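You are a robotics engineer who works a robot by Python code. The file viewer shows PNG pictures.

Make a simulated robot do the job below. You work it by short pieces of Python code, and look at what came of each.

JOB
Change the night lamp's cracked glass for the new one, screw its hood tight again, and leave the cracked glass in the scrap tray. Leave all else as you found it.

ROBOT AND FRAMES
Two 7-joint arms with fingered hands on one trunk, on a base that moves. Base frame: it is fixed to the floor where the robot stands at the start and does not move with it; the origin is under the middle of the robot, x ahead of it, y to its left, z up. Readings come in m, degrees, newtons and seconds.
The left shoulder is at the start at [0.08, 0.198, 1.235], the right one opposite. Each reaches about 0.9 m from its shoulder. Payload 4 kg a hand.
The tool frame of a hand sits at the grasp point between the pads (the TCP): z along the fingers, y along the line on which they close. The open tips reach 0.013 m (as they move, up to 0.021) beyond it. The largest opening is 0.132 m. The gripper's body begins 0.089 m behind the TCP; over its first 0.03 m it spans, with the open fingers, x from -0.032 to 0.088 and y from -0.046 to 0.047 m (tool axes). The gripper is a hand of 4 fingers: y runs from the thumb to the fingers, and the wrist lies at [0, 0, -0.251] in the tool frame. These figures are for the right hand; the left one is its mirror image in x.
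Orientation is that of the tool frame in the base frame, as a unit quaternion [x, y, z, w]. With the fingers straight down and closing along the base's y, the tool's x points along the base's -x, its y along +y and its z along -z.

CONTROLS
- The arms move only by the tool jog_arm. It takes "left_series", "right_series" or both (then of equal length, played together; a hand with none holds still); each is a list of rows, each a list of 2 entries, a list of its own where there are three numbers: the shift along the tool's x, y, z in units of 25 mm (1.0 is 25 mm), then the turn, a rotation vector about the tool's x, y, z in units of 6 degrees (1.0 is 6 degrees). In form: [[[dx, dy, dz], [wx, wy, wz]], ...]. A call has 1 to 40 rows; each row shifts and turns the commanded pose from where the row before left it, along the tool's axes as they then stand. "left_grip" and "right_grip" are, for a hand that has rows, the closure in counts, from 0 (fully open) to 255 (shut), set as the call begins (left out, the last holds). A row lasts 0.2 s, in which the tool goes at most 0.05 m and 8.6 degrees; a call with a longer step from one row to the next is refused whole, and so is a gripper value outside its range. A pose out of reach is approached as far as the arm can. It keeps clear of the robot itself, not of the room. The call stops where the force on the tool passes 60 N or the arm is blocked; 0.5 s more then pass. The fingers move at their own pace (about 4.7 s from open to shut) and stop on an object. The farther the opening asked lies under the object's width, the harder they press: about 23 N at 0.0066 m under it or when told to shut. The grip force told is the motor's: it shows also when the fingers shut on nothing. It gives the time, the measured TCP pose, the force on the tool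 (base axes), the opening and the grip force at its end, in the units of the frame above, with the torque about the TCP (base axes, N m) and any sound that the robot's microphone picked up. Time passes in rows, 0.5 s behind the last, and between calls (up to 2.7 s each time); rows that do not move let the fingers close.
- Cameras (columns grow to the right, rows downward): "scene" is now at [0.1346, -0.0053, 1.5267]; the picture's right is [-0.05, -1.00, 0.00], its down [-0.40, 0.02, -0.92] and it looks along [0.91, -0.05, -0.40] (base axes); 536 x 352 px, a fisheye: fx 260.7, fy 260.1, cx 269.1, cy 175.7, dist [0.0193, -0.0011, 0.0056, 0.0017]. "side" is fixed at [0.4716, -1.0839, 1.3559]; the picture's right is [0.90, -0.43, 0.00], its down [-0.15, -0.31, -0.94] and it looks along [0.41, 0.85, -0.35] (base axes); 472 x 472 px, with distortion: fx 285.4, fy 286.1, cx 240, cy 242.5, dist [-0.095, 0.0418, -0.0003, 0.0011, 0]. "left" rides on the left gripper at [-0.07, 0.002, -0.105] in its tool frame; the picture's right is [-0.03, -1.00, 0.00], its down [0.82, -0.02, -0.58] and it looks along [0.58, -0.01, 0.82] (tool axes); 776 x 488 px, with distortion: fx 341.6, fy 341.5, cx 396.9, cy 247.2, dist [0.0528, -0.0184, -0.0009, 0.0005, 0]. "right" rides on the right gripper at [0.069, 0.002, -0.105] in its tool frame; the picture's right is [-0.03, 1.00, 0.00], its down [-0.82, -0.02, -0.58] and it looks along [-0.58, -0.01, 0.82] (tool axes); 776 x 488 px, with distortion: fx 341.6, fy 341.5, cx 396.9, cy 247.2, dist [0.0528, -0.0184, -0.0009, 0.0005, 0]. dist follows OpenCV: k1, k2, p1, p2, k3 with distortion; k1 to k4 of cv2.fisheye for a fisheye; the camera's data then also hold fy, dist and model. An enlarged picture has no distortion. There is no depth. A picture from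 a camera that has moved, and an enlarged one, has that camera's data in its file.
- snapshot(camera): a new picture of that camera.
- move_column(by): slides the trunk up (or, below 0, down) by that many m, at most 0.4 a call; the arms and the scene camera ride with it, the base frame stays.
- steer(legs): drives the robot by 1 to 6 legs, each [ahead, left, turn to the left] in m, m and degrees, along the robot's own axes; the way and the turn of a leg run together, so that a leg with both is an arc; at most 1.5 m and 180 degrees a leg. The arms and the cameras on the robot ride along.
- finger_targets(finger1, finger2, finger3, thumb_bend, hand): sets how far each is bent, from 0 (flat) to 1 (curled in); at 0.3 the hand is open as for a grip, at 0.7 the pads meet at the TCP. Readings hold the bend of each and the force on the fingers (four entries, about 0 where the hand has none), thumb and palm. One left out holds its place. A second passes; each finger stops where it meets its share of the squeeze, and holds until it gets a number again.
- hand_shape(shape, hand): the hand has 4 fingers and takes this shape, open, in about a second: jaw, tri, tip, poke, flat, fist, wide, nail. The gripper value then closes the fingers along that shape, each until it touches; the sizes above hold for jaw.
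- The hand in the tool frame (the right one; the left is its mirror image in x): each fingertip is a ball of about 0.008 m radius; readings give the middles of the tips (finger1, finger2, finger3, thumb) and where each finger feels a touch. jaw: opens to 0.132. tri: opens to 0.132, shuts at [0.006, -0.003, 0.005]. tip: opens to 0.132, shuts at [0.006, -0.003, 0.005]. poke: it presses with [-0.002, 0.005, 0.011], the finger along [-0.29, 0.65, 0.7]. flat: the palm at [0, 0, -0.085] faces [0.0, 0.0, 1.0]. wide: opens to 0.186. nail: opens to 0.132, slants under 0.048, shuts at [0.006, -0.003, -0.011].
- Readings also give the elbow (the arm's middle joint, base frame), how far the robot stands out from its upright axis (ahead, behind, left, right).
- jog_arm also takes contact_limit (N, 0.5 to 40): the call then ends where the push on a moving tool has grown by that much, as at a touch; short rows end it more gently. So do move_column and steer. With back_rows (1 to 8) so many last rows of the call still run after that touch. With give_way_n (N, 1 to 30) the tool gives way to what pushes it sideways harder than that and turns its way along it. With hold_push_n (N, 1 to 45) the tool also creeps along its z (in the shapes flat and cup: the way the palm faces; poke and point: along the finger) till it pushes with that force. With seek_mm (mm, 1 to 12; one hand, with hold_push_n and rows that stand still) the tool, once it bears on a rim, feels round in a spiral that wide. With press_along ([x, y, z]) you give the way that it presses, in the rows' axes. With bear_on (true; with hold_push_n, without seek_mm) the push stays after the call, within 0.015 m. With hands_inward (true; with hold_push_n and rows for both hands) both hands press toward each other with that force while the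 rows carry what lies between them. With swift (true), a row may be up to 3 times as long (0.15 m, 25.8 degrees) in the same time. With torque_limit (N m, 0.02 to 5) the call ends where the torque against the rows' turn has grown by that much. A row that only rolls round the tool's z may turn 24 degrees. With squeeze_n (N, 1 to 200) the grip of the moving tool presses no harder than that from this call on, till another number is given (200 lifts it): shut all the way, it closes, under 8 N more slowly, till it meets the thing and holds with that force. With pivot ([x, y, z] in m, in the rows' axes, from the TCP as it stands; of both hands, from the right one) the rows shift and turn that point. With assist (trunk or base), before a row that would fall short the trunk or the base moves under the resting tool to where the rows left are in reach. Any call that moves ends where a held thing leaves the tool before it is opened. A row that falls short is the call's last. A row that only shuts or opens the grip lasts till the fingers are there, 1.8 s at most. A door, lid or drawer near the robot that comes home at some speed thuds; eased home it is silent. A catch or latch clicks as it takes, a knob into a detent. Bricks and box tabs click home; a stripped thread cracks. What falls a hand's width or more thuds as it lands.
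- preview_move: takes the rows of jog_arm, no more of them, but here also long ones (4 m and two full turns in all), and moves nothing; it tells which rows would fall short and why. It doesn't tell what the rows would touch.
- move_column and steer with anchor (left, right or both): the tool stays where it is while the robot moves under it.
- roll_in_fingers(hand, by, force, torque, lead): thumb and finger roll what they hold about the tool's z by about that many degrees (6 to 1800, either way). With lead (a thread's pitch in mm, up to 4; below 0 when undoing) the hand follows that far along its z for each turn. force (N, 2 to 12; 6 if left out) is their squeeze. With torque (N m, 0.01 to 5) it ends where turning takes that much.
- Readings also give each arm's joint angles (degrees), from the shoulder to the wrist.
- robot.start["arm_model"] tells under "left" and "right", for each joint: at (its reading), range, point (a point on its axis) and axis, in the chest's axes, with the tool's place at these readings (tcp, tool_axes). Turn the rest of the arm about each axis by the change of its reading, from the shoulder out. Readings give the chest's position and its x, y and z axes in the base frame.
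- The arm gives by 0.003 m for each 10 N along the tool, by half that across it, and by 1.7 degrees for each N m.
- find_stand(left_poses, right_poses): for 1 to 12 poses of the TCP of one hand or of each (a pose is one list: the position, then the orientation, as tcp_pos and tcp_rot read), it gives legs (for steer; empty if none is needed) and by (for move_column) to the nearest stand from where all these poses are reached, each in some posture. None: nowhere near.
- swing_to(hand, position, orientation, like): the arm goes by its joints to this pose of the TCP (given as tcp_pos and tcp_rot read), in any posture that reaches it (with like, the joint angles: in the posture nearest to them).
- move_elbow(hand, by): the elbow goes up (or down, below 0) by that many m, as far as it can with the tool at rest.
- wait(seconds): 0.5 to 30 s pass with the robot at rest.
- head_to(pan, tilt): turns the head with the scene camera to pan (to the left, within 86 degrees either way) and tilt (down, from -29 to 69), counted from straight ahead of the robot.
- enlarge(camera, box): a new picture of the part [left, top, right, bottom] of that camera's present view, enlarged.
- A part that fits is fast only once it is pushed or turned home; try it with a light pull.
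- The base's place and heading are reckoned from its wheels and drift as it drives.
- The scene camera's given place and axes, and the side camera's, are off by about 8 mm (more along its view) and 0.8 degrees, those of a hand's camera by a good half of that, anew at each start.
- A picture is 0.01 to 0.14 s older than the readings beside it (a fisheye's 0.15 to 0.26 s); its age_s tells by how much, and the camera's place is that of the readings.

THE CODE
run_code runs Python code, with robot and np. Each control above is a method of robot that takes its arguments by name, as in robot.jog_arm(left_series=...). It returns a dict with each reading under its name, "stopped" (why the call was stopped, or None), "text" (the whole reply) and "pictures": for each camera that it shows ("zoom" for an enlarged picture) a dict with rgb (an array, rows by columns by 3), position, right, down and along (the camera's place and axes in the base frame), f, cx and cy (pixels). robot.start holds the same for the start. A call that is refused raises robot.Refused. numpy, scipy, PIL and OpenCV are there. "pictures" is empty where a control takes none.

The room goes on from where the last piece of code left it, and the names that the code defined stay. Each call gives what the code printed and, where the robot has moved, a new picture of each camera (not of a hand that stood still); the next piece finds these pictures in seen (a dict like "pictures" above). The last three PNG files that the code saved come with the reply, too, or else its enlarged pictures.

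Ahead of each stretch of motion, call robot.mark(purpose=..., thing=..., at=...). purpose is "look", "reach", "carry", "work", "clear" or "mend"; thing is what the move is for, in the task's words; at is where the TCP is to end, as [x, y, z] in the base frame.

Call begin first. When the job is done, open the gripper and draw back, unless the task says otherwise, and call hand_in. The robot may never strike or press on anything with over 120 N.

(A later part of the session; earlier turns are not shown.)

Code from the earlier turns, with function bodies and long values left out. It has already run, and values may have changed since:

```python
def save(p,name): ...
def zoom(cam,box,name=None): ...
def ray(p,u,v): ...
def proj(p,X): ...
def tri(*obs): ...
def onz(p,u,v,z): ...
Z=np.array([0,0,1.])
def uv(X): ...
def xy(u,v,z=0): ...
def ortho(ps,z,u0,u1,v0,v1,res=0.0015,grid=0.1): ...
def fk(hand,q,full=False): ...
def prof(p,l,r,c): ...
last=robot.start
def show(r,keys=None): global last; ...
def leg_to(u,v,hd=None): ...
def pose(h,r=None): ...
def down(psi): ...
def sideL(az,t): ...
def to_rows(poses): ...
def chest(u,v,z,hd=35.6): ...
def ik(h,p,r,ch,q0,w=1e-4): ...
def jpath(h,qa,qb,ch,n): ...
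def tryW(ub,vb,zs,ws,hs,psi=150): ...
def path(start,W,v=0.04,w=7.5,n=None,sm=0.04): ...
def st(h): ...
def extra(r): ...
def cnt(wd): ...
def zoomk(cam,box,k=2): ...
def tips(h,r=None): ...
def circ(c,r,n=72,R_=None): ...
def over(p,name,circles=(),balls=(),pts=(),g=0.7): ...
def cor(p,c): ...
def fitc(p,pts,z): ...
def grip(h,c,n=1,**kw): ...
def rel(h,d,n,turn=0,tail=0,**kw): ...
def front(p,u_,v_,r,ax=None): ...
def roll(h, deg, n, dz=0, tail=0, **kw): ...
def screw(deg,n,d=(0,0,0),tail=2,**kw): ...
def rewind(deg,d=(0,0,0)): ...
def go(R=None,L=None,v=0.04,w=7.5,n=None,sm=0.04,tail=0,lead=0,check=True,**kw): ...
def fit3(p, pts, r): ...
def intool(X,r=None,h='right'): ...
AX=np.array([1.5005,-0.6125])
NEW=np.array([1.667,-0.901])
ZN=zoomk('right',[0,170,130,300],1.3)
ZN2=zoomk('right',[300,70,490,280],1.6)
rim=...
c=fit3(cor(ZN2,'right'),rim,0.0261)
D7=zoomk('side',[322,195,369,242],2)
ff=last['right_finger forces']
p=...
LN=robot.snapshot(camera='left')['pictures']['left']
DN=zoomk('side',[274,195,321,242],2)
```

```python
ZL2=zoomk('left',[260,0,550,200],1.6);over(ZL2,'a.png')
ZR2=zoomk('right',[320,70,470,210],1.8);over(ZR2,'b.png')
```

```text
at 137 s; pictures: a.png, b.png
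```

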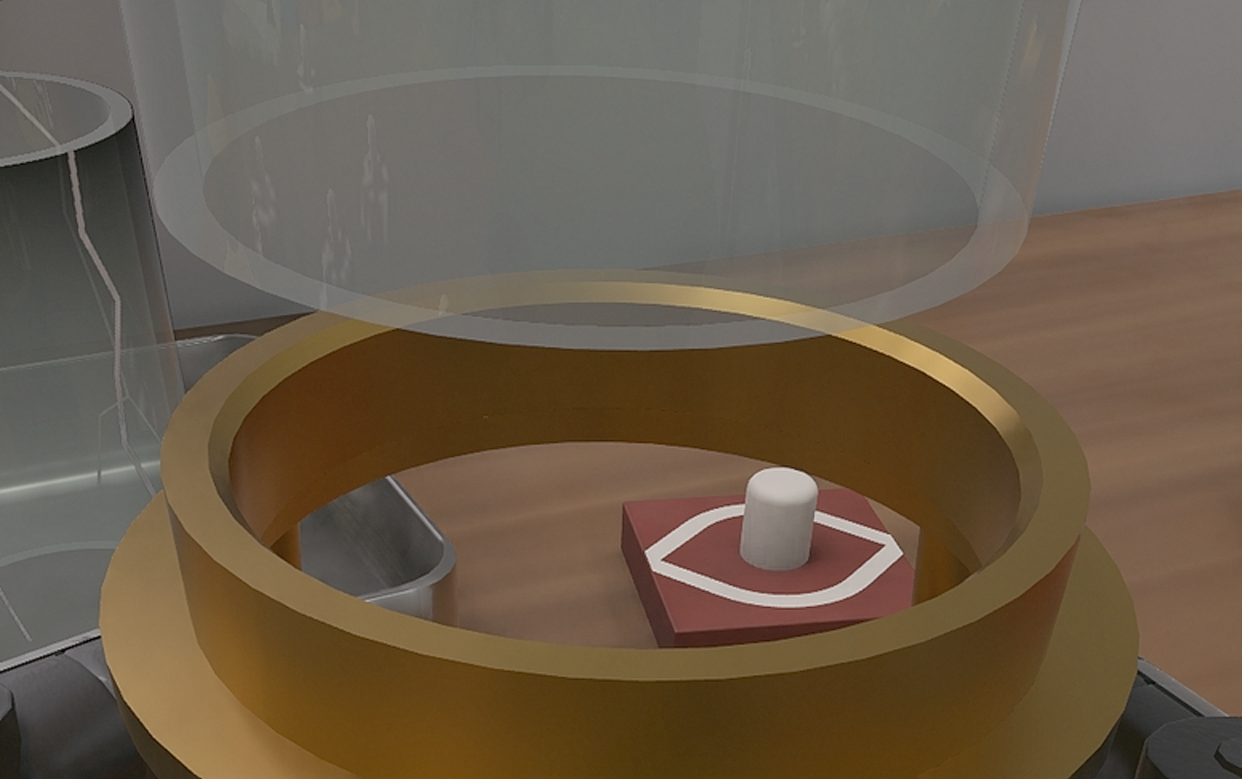

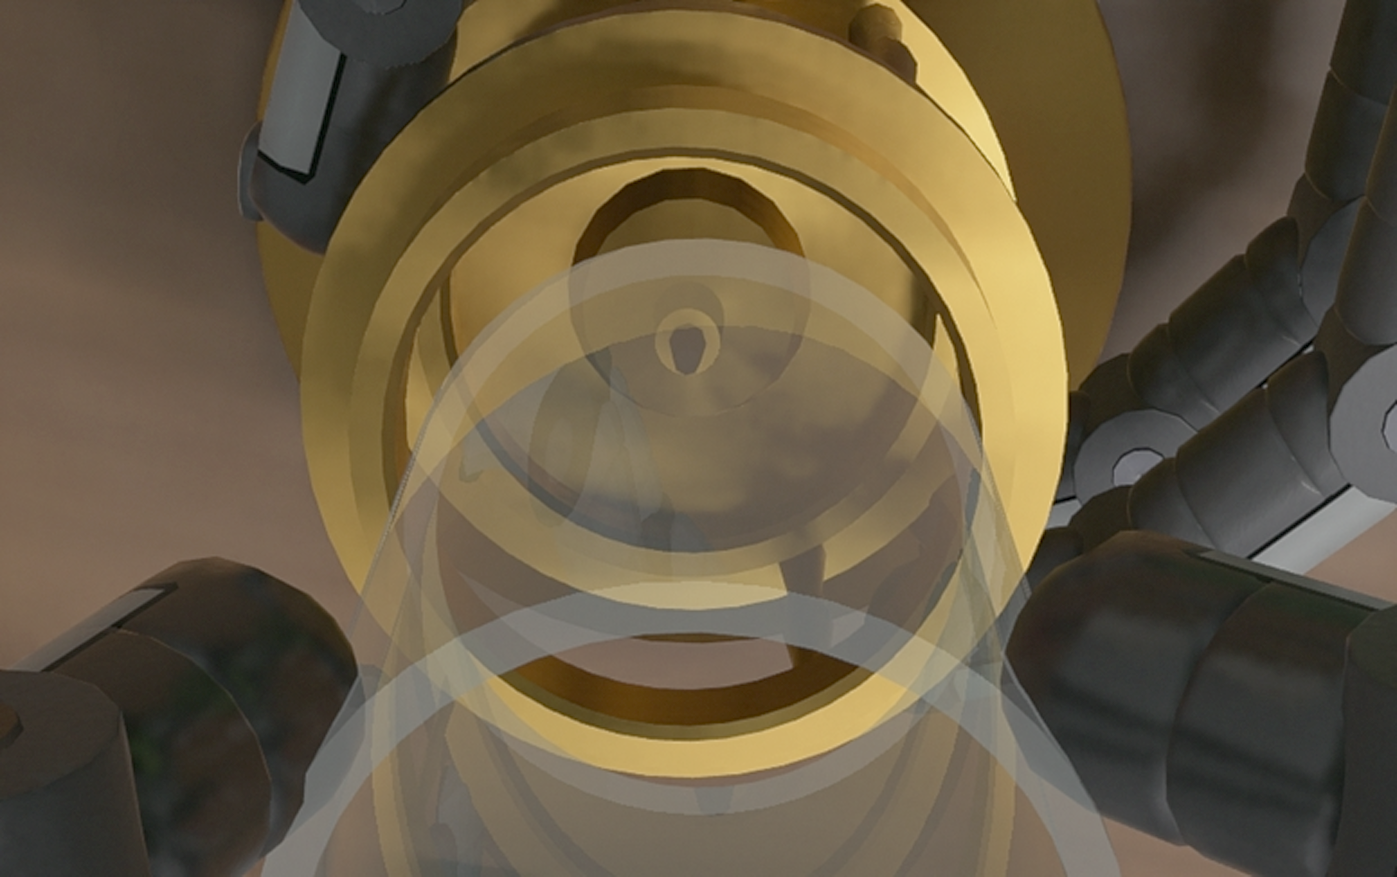

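```python
pL=cor(ZL2,'left');pR=cor(ZR2,'right')
gL=fit3(pL,[(154,190),(230,275),(400,330),(640,350),(850,331),(980,285),(1028,218),(940,133),(780,85),(560,66),(350,80),(220,120)],0.0261)
cL=fit3(pL,[(161,470),(230,578),(400,655),(640,681),(850,659),(1020,590),(1090,490),(1020,382),(600,269),(250,343)],0.0309)
gR=fit3(pR,[(403,520),(460,355),(570,268),(697,238),(820,268),(930,355),(983,520),(697,814),(560,775),(830,778)],0.0261)
cR=fit3(pR,[(349,420),(410,250),(530,147),(685,107),(830,143),(950,245),(1016,430),(685,777),(540,740),(830,740)],0.0309)
print(gL,cL,gL-cL);print(gR,cR,gR-cR)
tR=fit3(cor(seen['right'],'right'),[(325,223),(345,181),(394,164),(443,181),(463,223),(443,266),(394,282),(345,266)],0.0261);print('top',tR)
```

```text
[ 1.4975 -0.6085  0.8472] [ 1.4977 -0.6112  0.8314] [-0.0001  0.0028  0.0157]
[ 1.5022 -0.6118  0.8456] [ 1.4995 -0.6137  0.8346] [0.0028 0.0018 0.011 ]
top [ 1.5006 -0.6115  0.9241]
at 137 s; pictures: none, as the robot has not moved
```

```python
p,r=pose('right');o=xy(-0.0004,-0.0018)
P=[(p,r),(p+o*0.6-Z*0.003,r),(p+o-Z*0.007,r)]+[(p+o-Z*z,r) for z in np.arange(0.010,0.0401,0.003)]
show(robot.jog_arm(right_series=to_rows(P),contact_limit=3));extra(last);st('right')
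LN=robot.snapshot(camera='left')['pictures']['left'];over(LN,'a.png')
DN=zoomk('side',[274,195,321,242],2);over(DN,'b.png')
```

```text
stopped: None
  + left_touch : [None, [0.0182, 0.0371, 0.0056], [0.0176, -0.0371, 0.0048], None]
  + right_touch : [[0.0164, 0.021, 0.0054], [-0.0153, 0.0186, 0.0058], [-0.0155, -0.0192, 0.0047], [0.0138, -0.0222, 0.0049]]
  + right joints allow a turn about the tool's z of : [150.0, -210.0]
right uvz [ 1.5013 -0.6127  0.8791] psi 194.6 z [ 0.0012 -0.0043 -1.    ] F [-0.9  0.3 -1.2] M [-0.03  0.02 -0.02] w 0.0366 grip 7.6 [7.3, 6.4, 6.1, 0.0, 7.4, 0.1] q [-18.6, -37.9, 74.8, 74.6, 121.8, 145.3, 35.4]
at 140 s; pictures: scene, right, side, a.png, b.png
```

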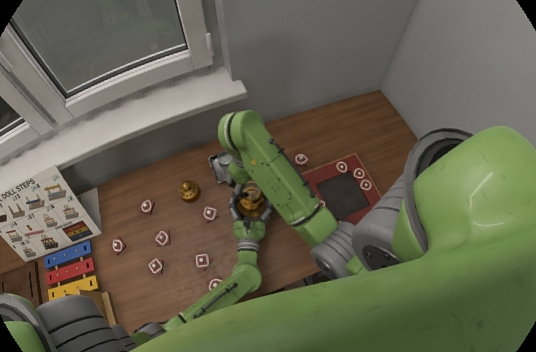

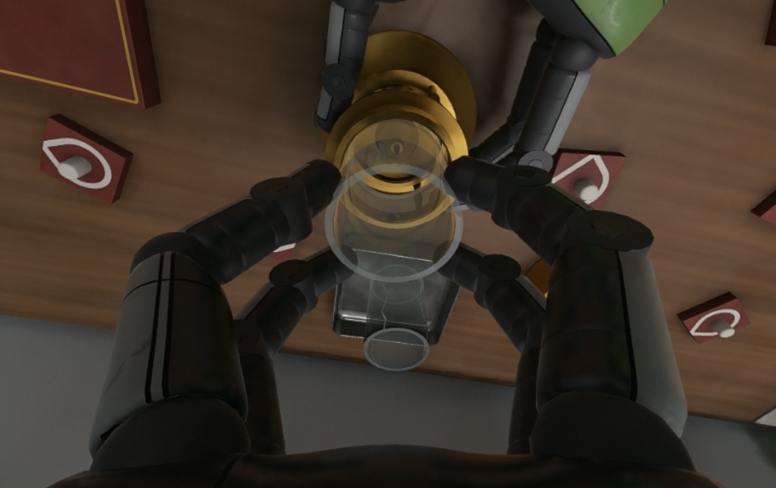

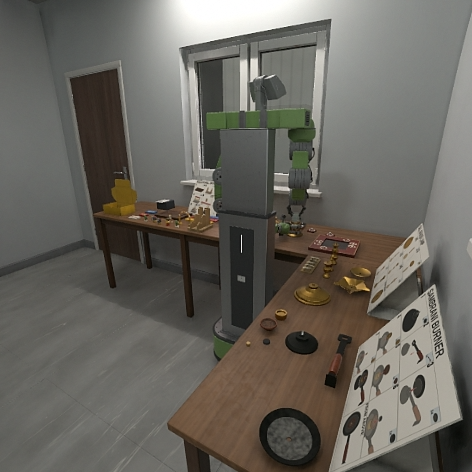

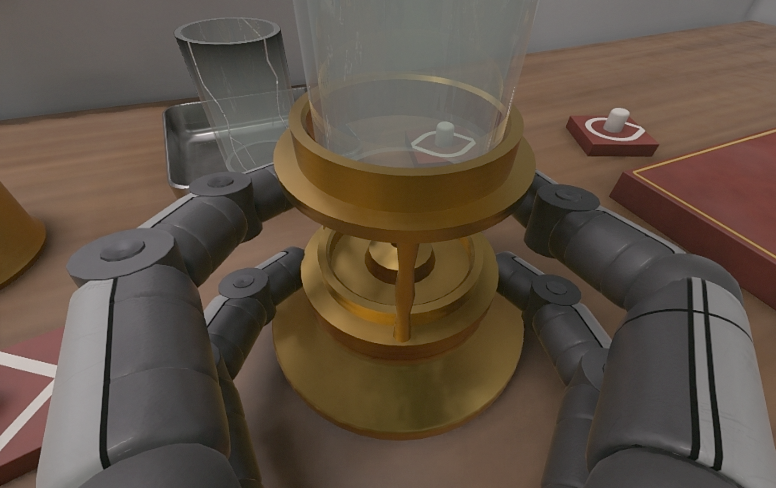

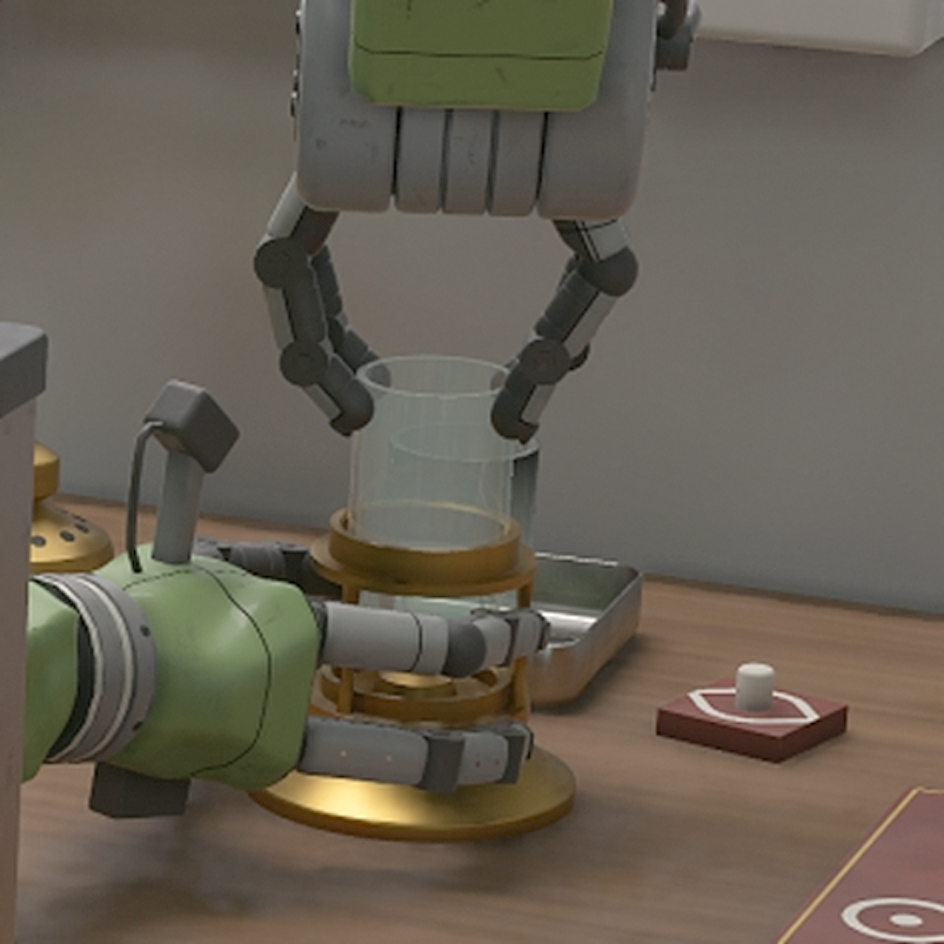

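```python
rel('right',xy(0.0003,0.0004,-0.037),15,contact_limit=3)
LN=robot.snapshot(camera='left')['pictures']['left']
LNEW=zoomk('left',[240,0,580,340],2);over(LNEW,'a.png')
DN=zoomk('side',[274,198,321,245],2);over(DN,'b.png')
```

```text
stopped: stopped in row 15 (right hand): the force on the tool changed by as much as was asked; the commanded pose now lies on the row's line, as far along as the tool got
  + left_touch : [None, [0.0185, 0.0373, 0.0054], [0.018, -0.0366, 0.0053], None]
  + right_touch : [[0.0161, 0.0213, 0.0048], [-0.0149, 0.0193, 0.0051], [-0.0155, -0.0201, 0.005], [0.0153, -0.0217, 0.0053]]
  + right joints allow a turn about the tool's z of : [150.0, -220.0]
  + stopped in row 15 (right hand) : the force on the tool changed by as much as was asked; the commanded pose now lies on the row's line, as far along as the tool got
right uvz [ 1.5033 -0.6109  0.8467] psi 194.6 z [ 0.0012 -0.0043 -1.    ] F [ 0.3  0.5 -0.8] M [ 0.   -0.01  0.02] w 0.0367 grip 7.8 [7.7, 6.7, 6.3, 0.0, 7.9, 0.0] q [-18.7, -34.7, 66.6, 76.5, 126.6, 138.9, 40.4]
at 143 s; pictures: scene, right, side, a.png, b.png
```

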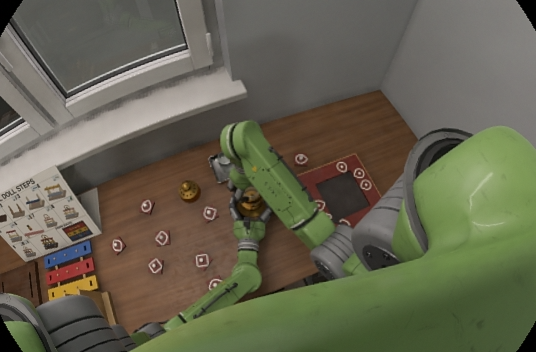

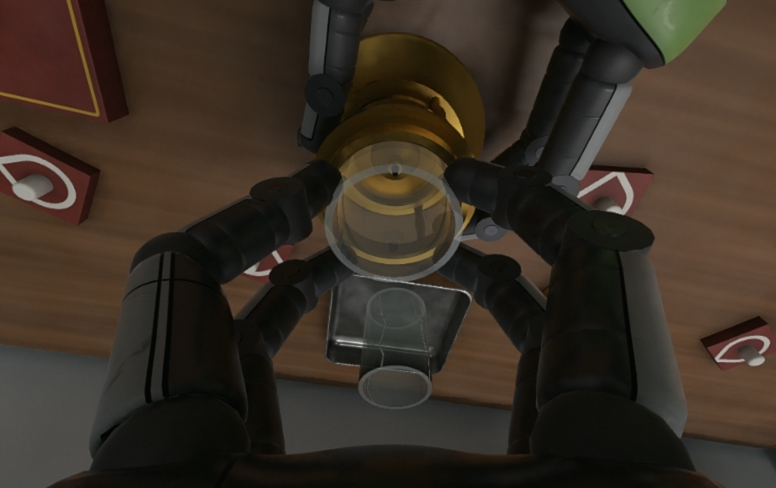

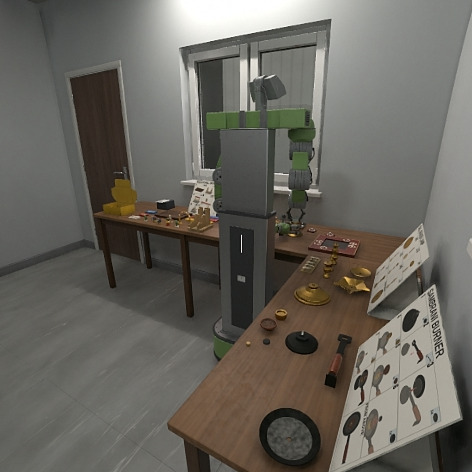

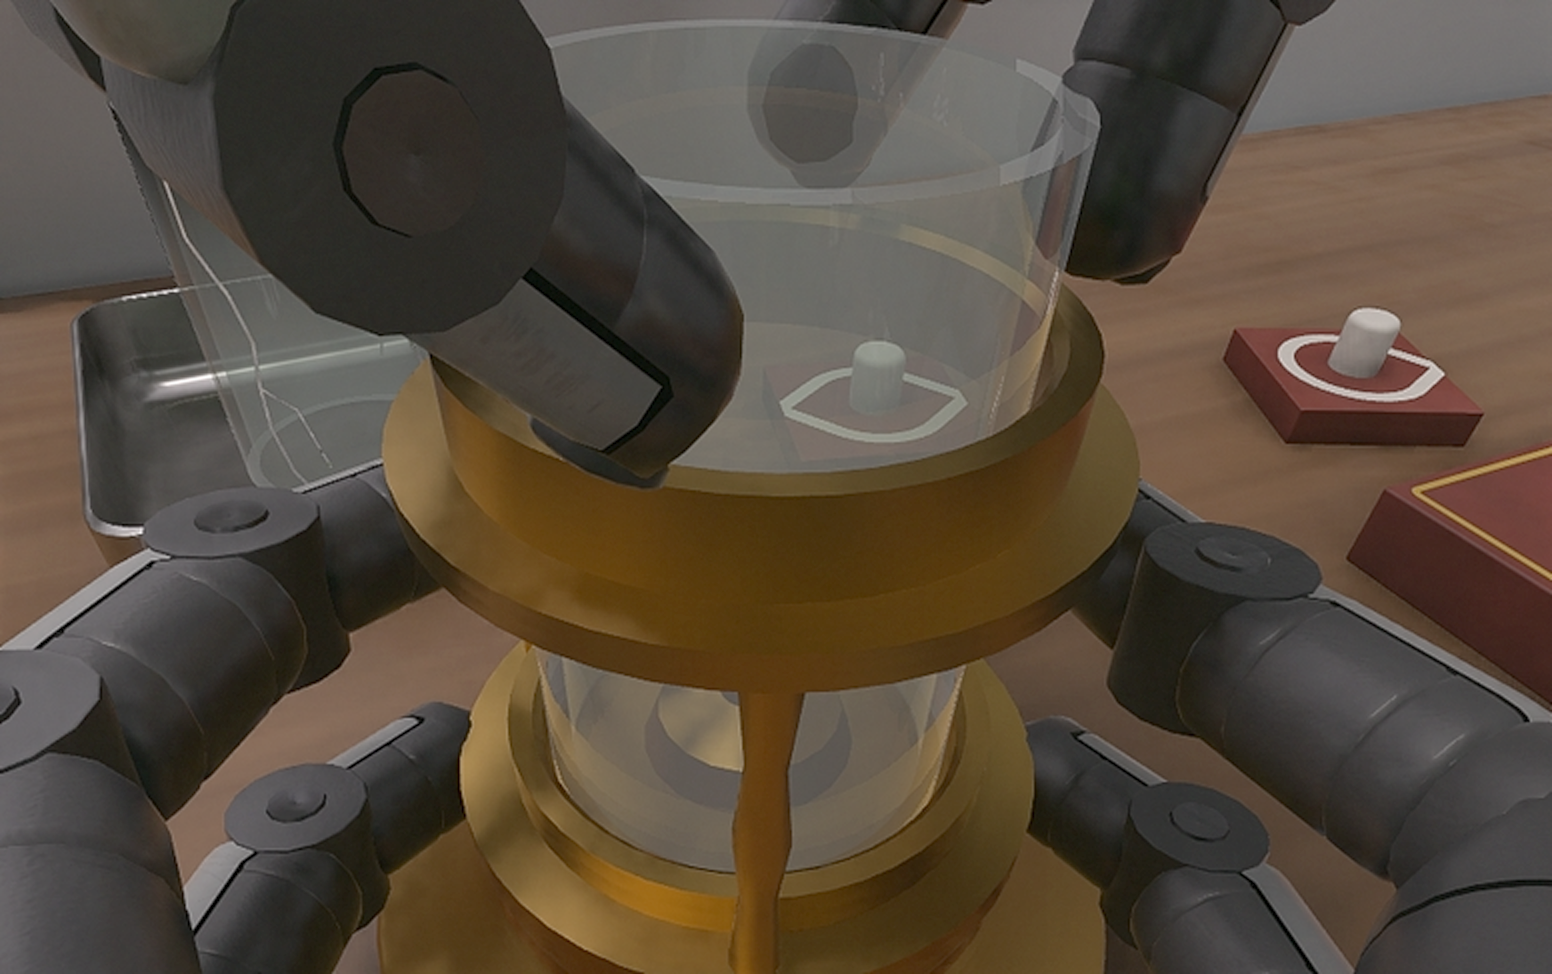

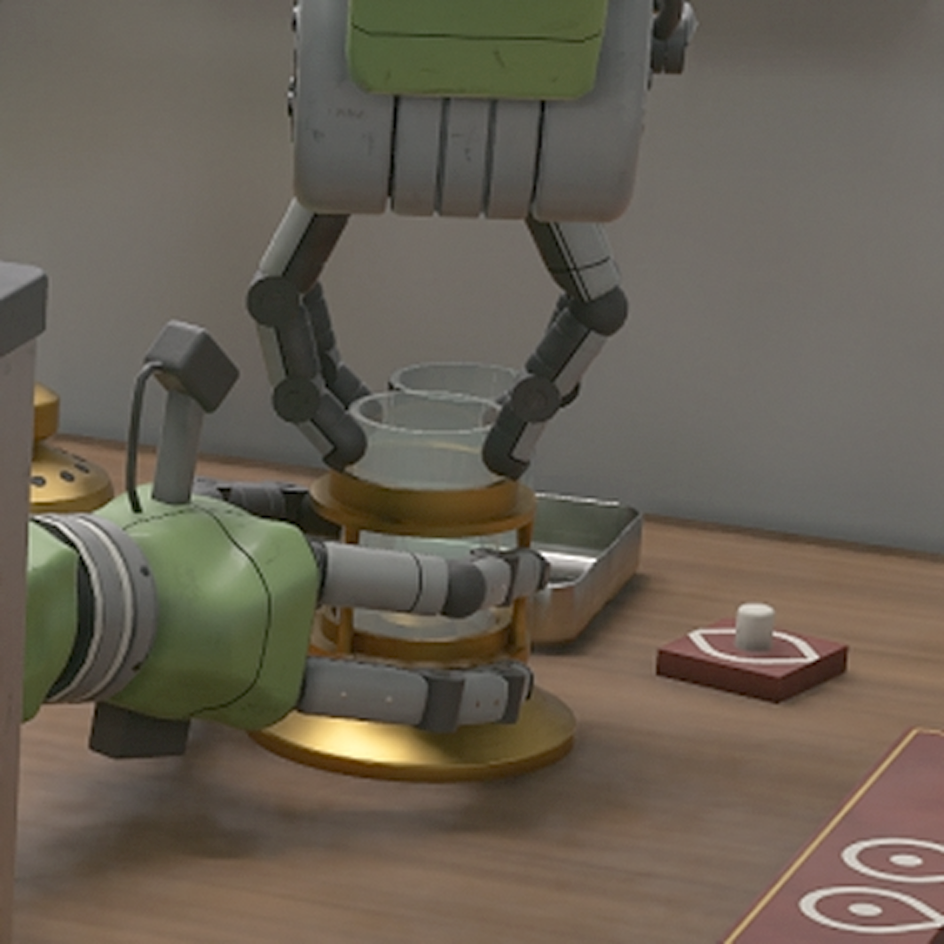

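```python
robot.mark(purpose='clear',thing='new glass',at=pose('right')[0].tolist())
p=pose('right')[0]
grip('right',cnt(0.060))
HS=np.array([1.610,-0.426])
robot.mark(purpose='reach',thing='hood',at=xy(*HS,0.762).tolist())
go(R=[(p+Z*0.045,down(194.5)),(xy(1.555,-0.52,0.895),down(250)),(xy(*HS,0.85),down(300))],v=0.03,w=7.5,sm=0.03,right_grip=cnt(0.082),squeeze_n=200,tail=1)
ZH=zoomk('right',[300,50,490,260],1.6);over(ZH,'a.png')
LNEW=zoomk('left',[240,0,580,340],2);over(LNEW,'b.png')
```

```text
stopped: None
  + left_mean force : [0.69, 0.03, -0.83]
  + left_touch : [None, [0.0177, 0.0365, 0.0048], [0.018, -0.0377, 0.0058], None]
  + right_mean force : [0.19, 0.0, 0.0]
  + right joints allow a turn about the tool's z of : [150.0, -220.0]
right uvz [ 1.5033 -0.611   0.8469] psi 194.6 z [ 0.0012 -0.0043 -1.    ] F [ 0.4 -0.   0.2] M [ 0.    0.   -0.04] w 0.0594 grip 0.1 [0.0, 0.0, 0.0, 0.0, 0.1, 0.0] q [-18.7, -34.8, 66.6, 76.5, 126.6, 138.9, 40.4]
[[0.0182, 0.037, 0.0049], [-0.0179, 0.0381, 0.0051], [-0.0177, -0.0375, 0.0053], [0.0176, -0.0379, 0.0052]]
stopped: None
  + left_touch : [None, [0.018, 0.0378, 0.0057], [0.0172, -0.0371, 0.005], None]
  + right joints allow a turn about the tool's z of : [220.0, -140.0]
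right uvz [ 1.6078 -0.4285  0.8512] psi 299.9 z [-0.003  -0.0027 -1.    ] F [-0.6 -0.2  0.1] M [ 0.02 -0.01  0.01] w 0.0815 grip 0.1 [0.0, 0.0, 0.1, 0.1, 0.1, 0.0] q [-34.9, 9.5, 56.6, 31.6, 138.3, 121.0, -37.0]
at 149 s; pictures: scene, right, side, a.png, b.png
```

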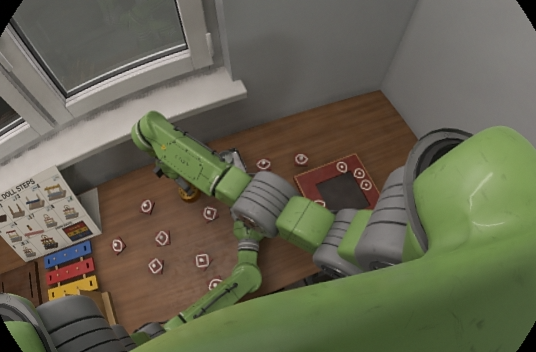

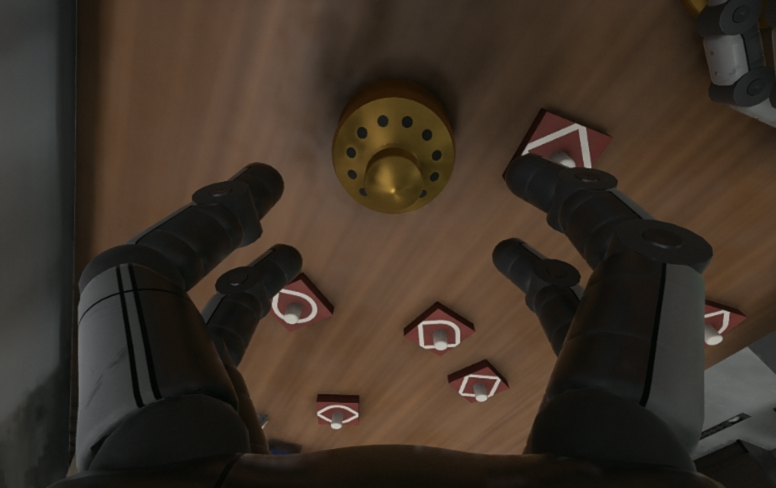

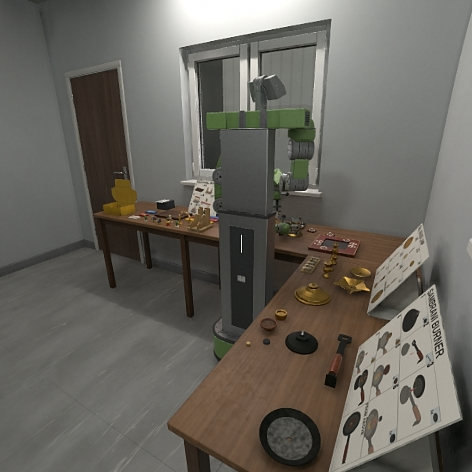

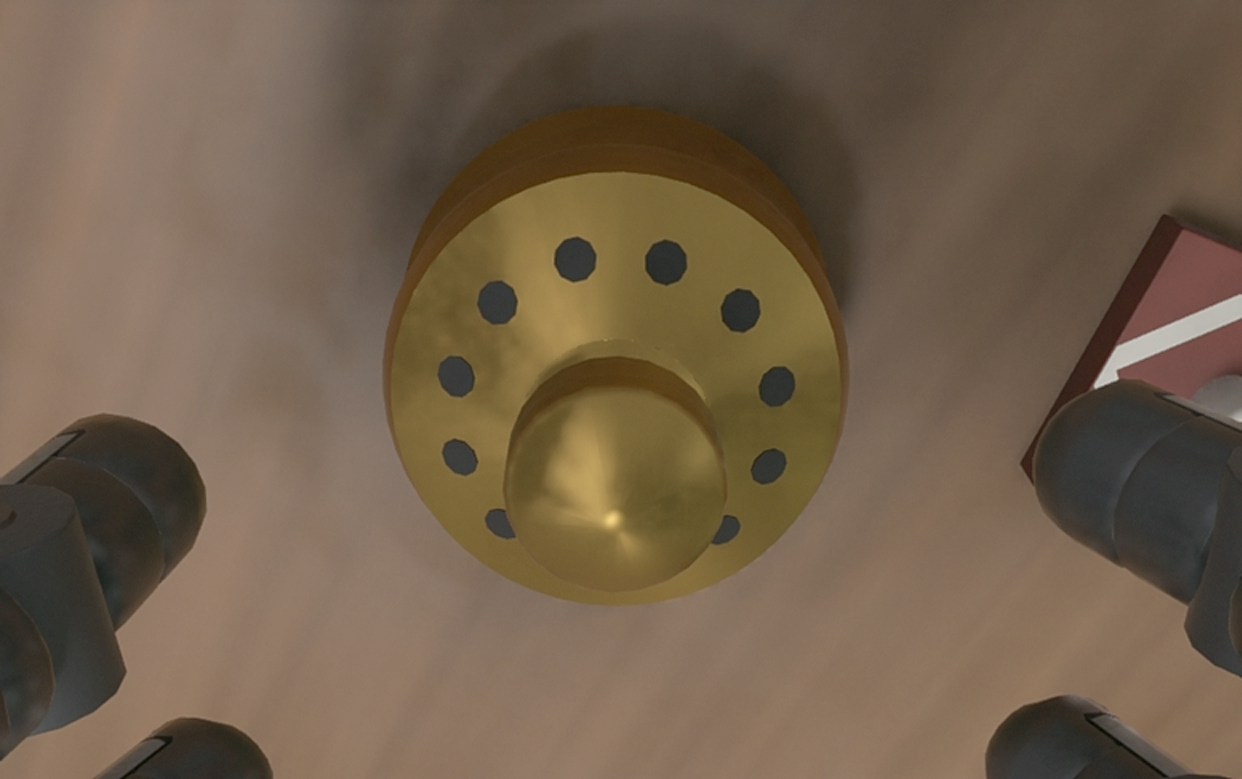

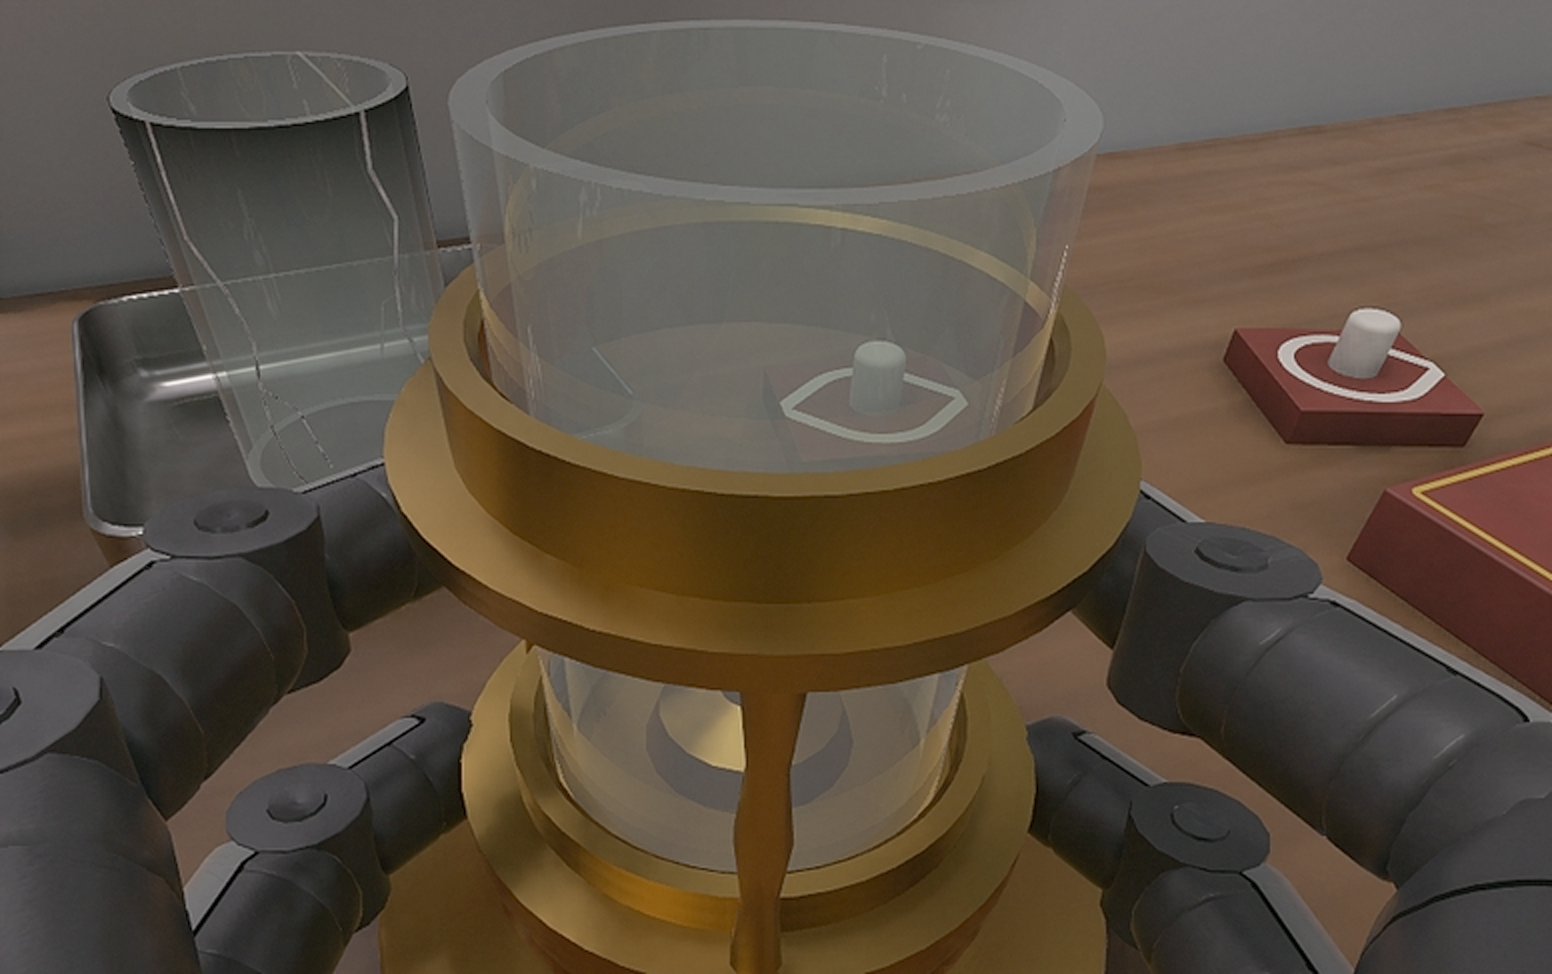

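```python
c=fit3(cor(ZH,'right'),[(459,457),(456,376),(497,302),(575,259),(665,262),(740,310),(777,386),(769,466)],0.0242);print(c)
if np.linalg.norm(c[:2]-HS)<0.006:
    t_=(c[:2]+HS)/2
    ok=go(R=[(xy(*t_,0.762),down(300))],v=0.02,tail=1)
    print(intool(c))
    if ok and np.linalg.norm(intool(c)[:2])<0.005:
        grip('right',255);HP=pose('right');RHP=robot.snapshot(camera='right')['pictures']['right']
        ff=last['right_finger forces']
        if min(ff[0],ff[1],ff[2],ff[4])>10:
            robot.mark(purpose='carry',thing='hood',at=xy(*AX,0.852).tolist())
            p,r=HP
            go(R=[(p+Z*0.10,r),(xy(1.545,-0.54,0.897),r),(xy(*AX,0.891),r)],v=0.03,tail=2,sm=0.03)
ZL2=zoomk('left',[220,0,600,260],1.8);over(ZL2,'a.png')
DN=zoomk('side',[274,198,321,245],2);over(DN,'b.png')
```

```text
[ 1.6102 -0.428   0.7816]
stopped: None
  + left_touch : [None, [0.0172, 0.0369, 0.0045], [0.0182, -0.0373, 0.0053], None]
  + right joints allow a turn about the tool's z of : [200.0, -150.0]
right uvz [ 1.6112 -0.4273  0.7593] psi 299.8 z [-0.0013  0.0015 -1.    ] F [-0.6 -0.1  0.9] M [-0.01  0.01  0.03] w 0.0815 grip 0.1 [0.0, 0.0, 0.0, 0.0, 0.0, 0.0] q [-34.7, 15.5, 40.6, 29.0, 148.1, 102.6, -27.7]
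[ 0.0001  0.0013 -0.0223]
stopped: None
  + left_mean force : [0.86, -1.62, -1.05]
  + left_touch : [None, [0.0179, 0.037, 0.0047], [0.0178, -0.0374, 0.0042], None]
  + right_mean force : [0.02, -0.18, -0.09]
  + right_touch : [[0.0163, 0.0326, 0.0051], [-0.0162, 0.0321, 0.0045], [-0.0165, -0.0306, 0.0054], [0.0173, -0.0299, 0.0042]]
  + right joints allow a turn about the tool's z of : [200.0, -150.0]
right uvz [ 1.6119 -0.4261  0.7582] psi 299.8 z [-0.0013  0.0015 -1.    ] F [ 0.8 -0.2 -0.5] M [ 0.02 -0.02  0.02] w 0.0548 grip 22.8 [21.2, 19.7, 20.2, 0.0, 19.0, 0.1] q [-34.8, 15.7, 40.3, 28.9, 148.2, 102.4, -27.6]
[[0.0176, 0.0356, 0.0048], [-0.0175, 0.0371, 0.0048], [-0.0183, -0.0357, 0.0051], [0.0188, -0.0341, 0.005]]
stopped: None
  + left_mean force : [0.47, 0.0, -1.18]
  + left_touch : [None, [0.018, 0.0377, 0.0046], [0.0191, -0.0371, 0.005], None]
  + right_mean force : [-0.15, 0.17, -1.74]
  + right_touch : [[0.0175, 0.0315, 0.0051], [-0.0173, 0.0329, 0.0056], [-0.0175, -0.0308, 0.005], [0.0175, -0.0296, 0.0049]]
  + right joints allow a turn about the tool's z of : [250.0, -110.0]
right uvz [ 1.4998 -0.6149  0.8929] psi 299.8 z [-0.0027  0.003  -1.    ] F [ 0.6 -0.3 -1.9] M [ 0.    0.02 -0.02] w 0.0548 grip 22.8 [21.3, 20.3, 20.8, 0.0, 20.5, 0.0] q [-18.2, -44.3, 86.2, 67.4, 125.6, 140.7, -66.7]
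at 156 s; pictures: scene, right, side, a.png, b.png
```

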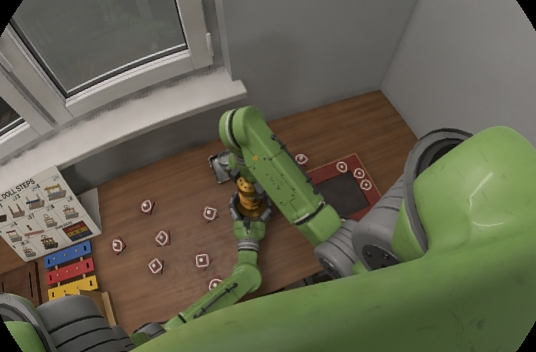

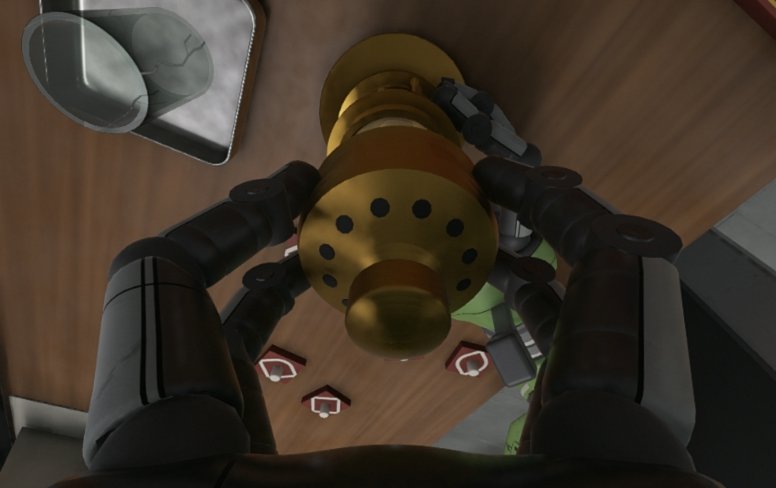

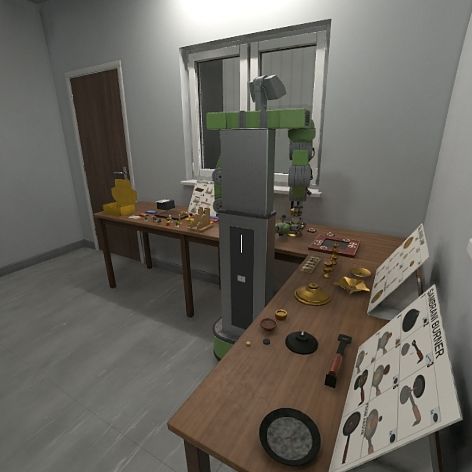

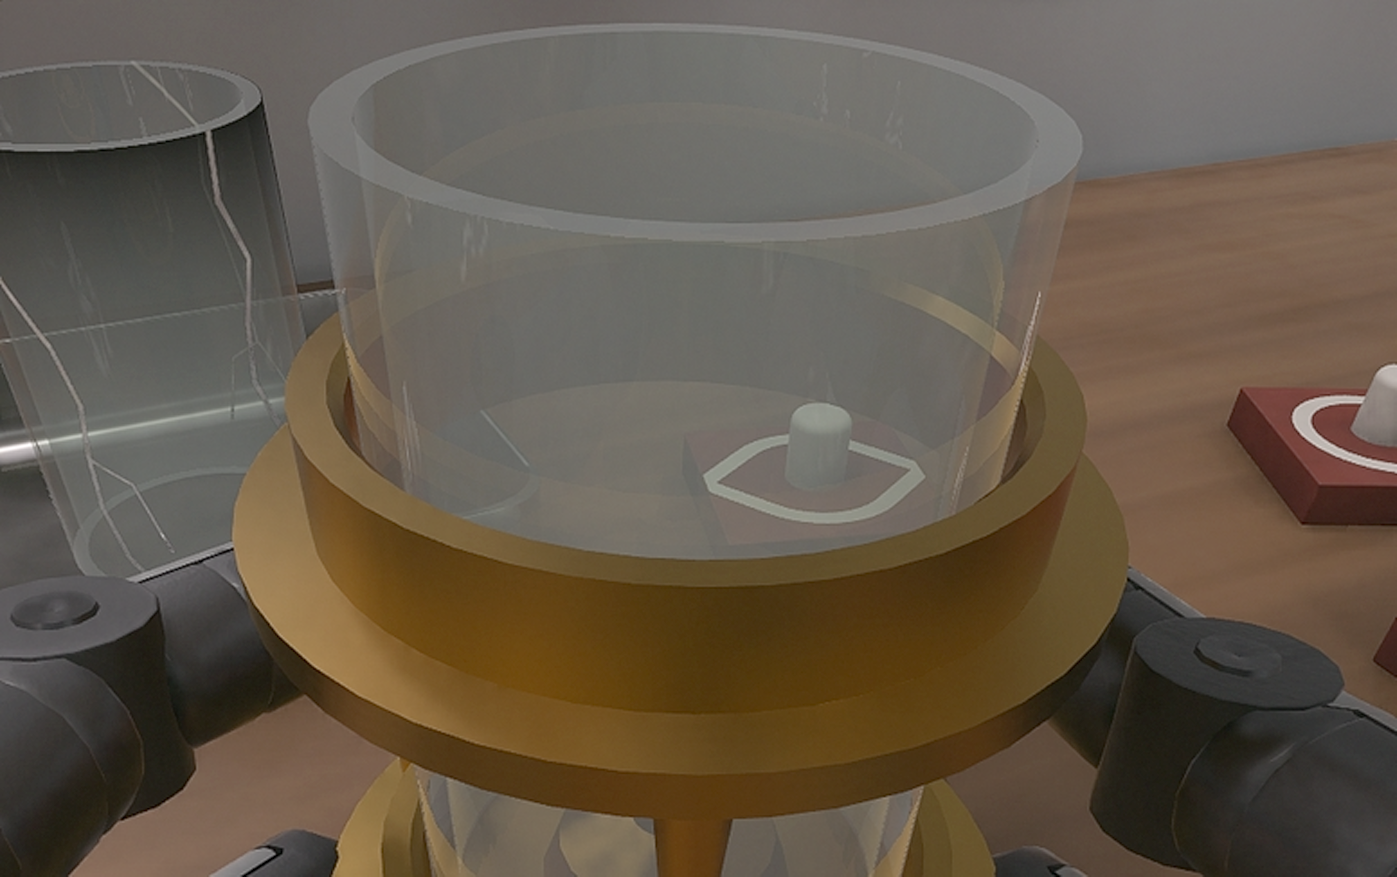

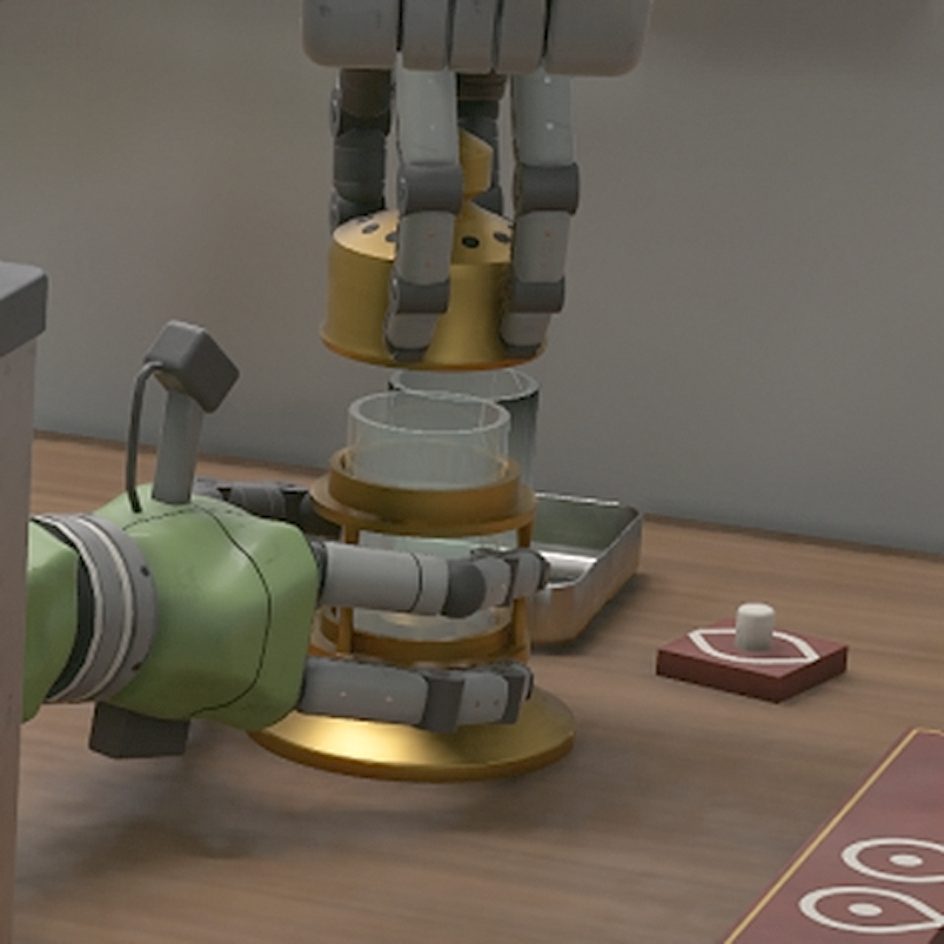

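```python
rel('right',xy(0,0.0015,-0.034),8,tail=1,contact_limit=3)
ZL2=zoomk('left',[220,0,600,260],1.8);over(ZL2,'a.png')
DN=zoomk('side',[278,203,314,239],2);over(DN,'b.png')
```

```text
stopped: None
  + left_touch : [None, [0.0178, 0.0378, 0.005], [0.0187, -0.037, 0.0044], None]
  + right_touch : [[0.0169, 0.0325, 0.0044], [-0.017, 0.0325, 0.0048], [-0.0176, -0.0307, 0.0048], [0.0166, -0.0298, 0.0055]]
  + right joints allow a turn about the tool's z of : [250.0, -110.0]
right uvz [ 1.5012 -0.6133  0.8587] psi 299.8 z [-0.0027  0.003  -1.    ] F [-0.6  0.  -1.9] M [-0.03  0.02 -0.02] w 0.0548 grip 22.7 [21.2, 20.4, 20.8, 0.0, 20.6, 0.0] q [-18.2, -41.1, 78.6, 68.5, 130.1, 134.5, -62.2]
at 159 s; pictures: scene, right, side, a.png, b.png
```

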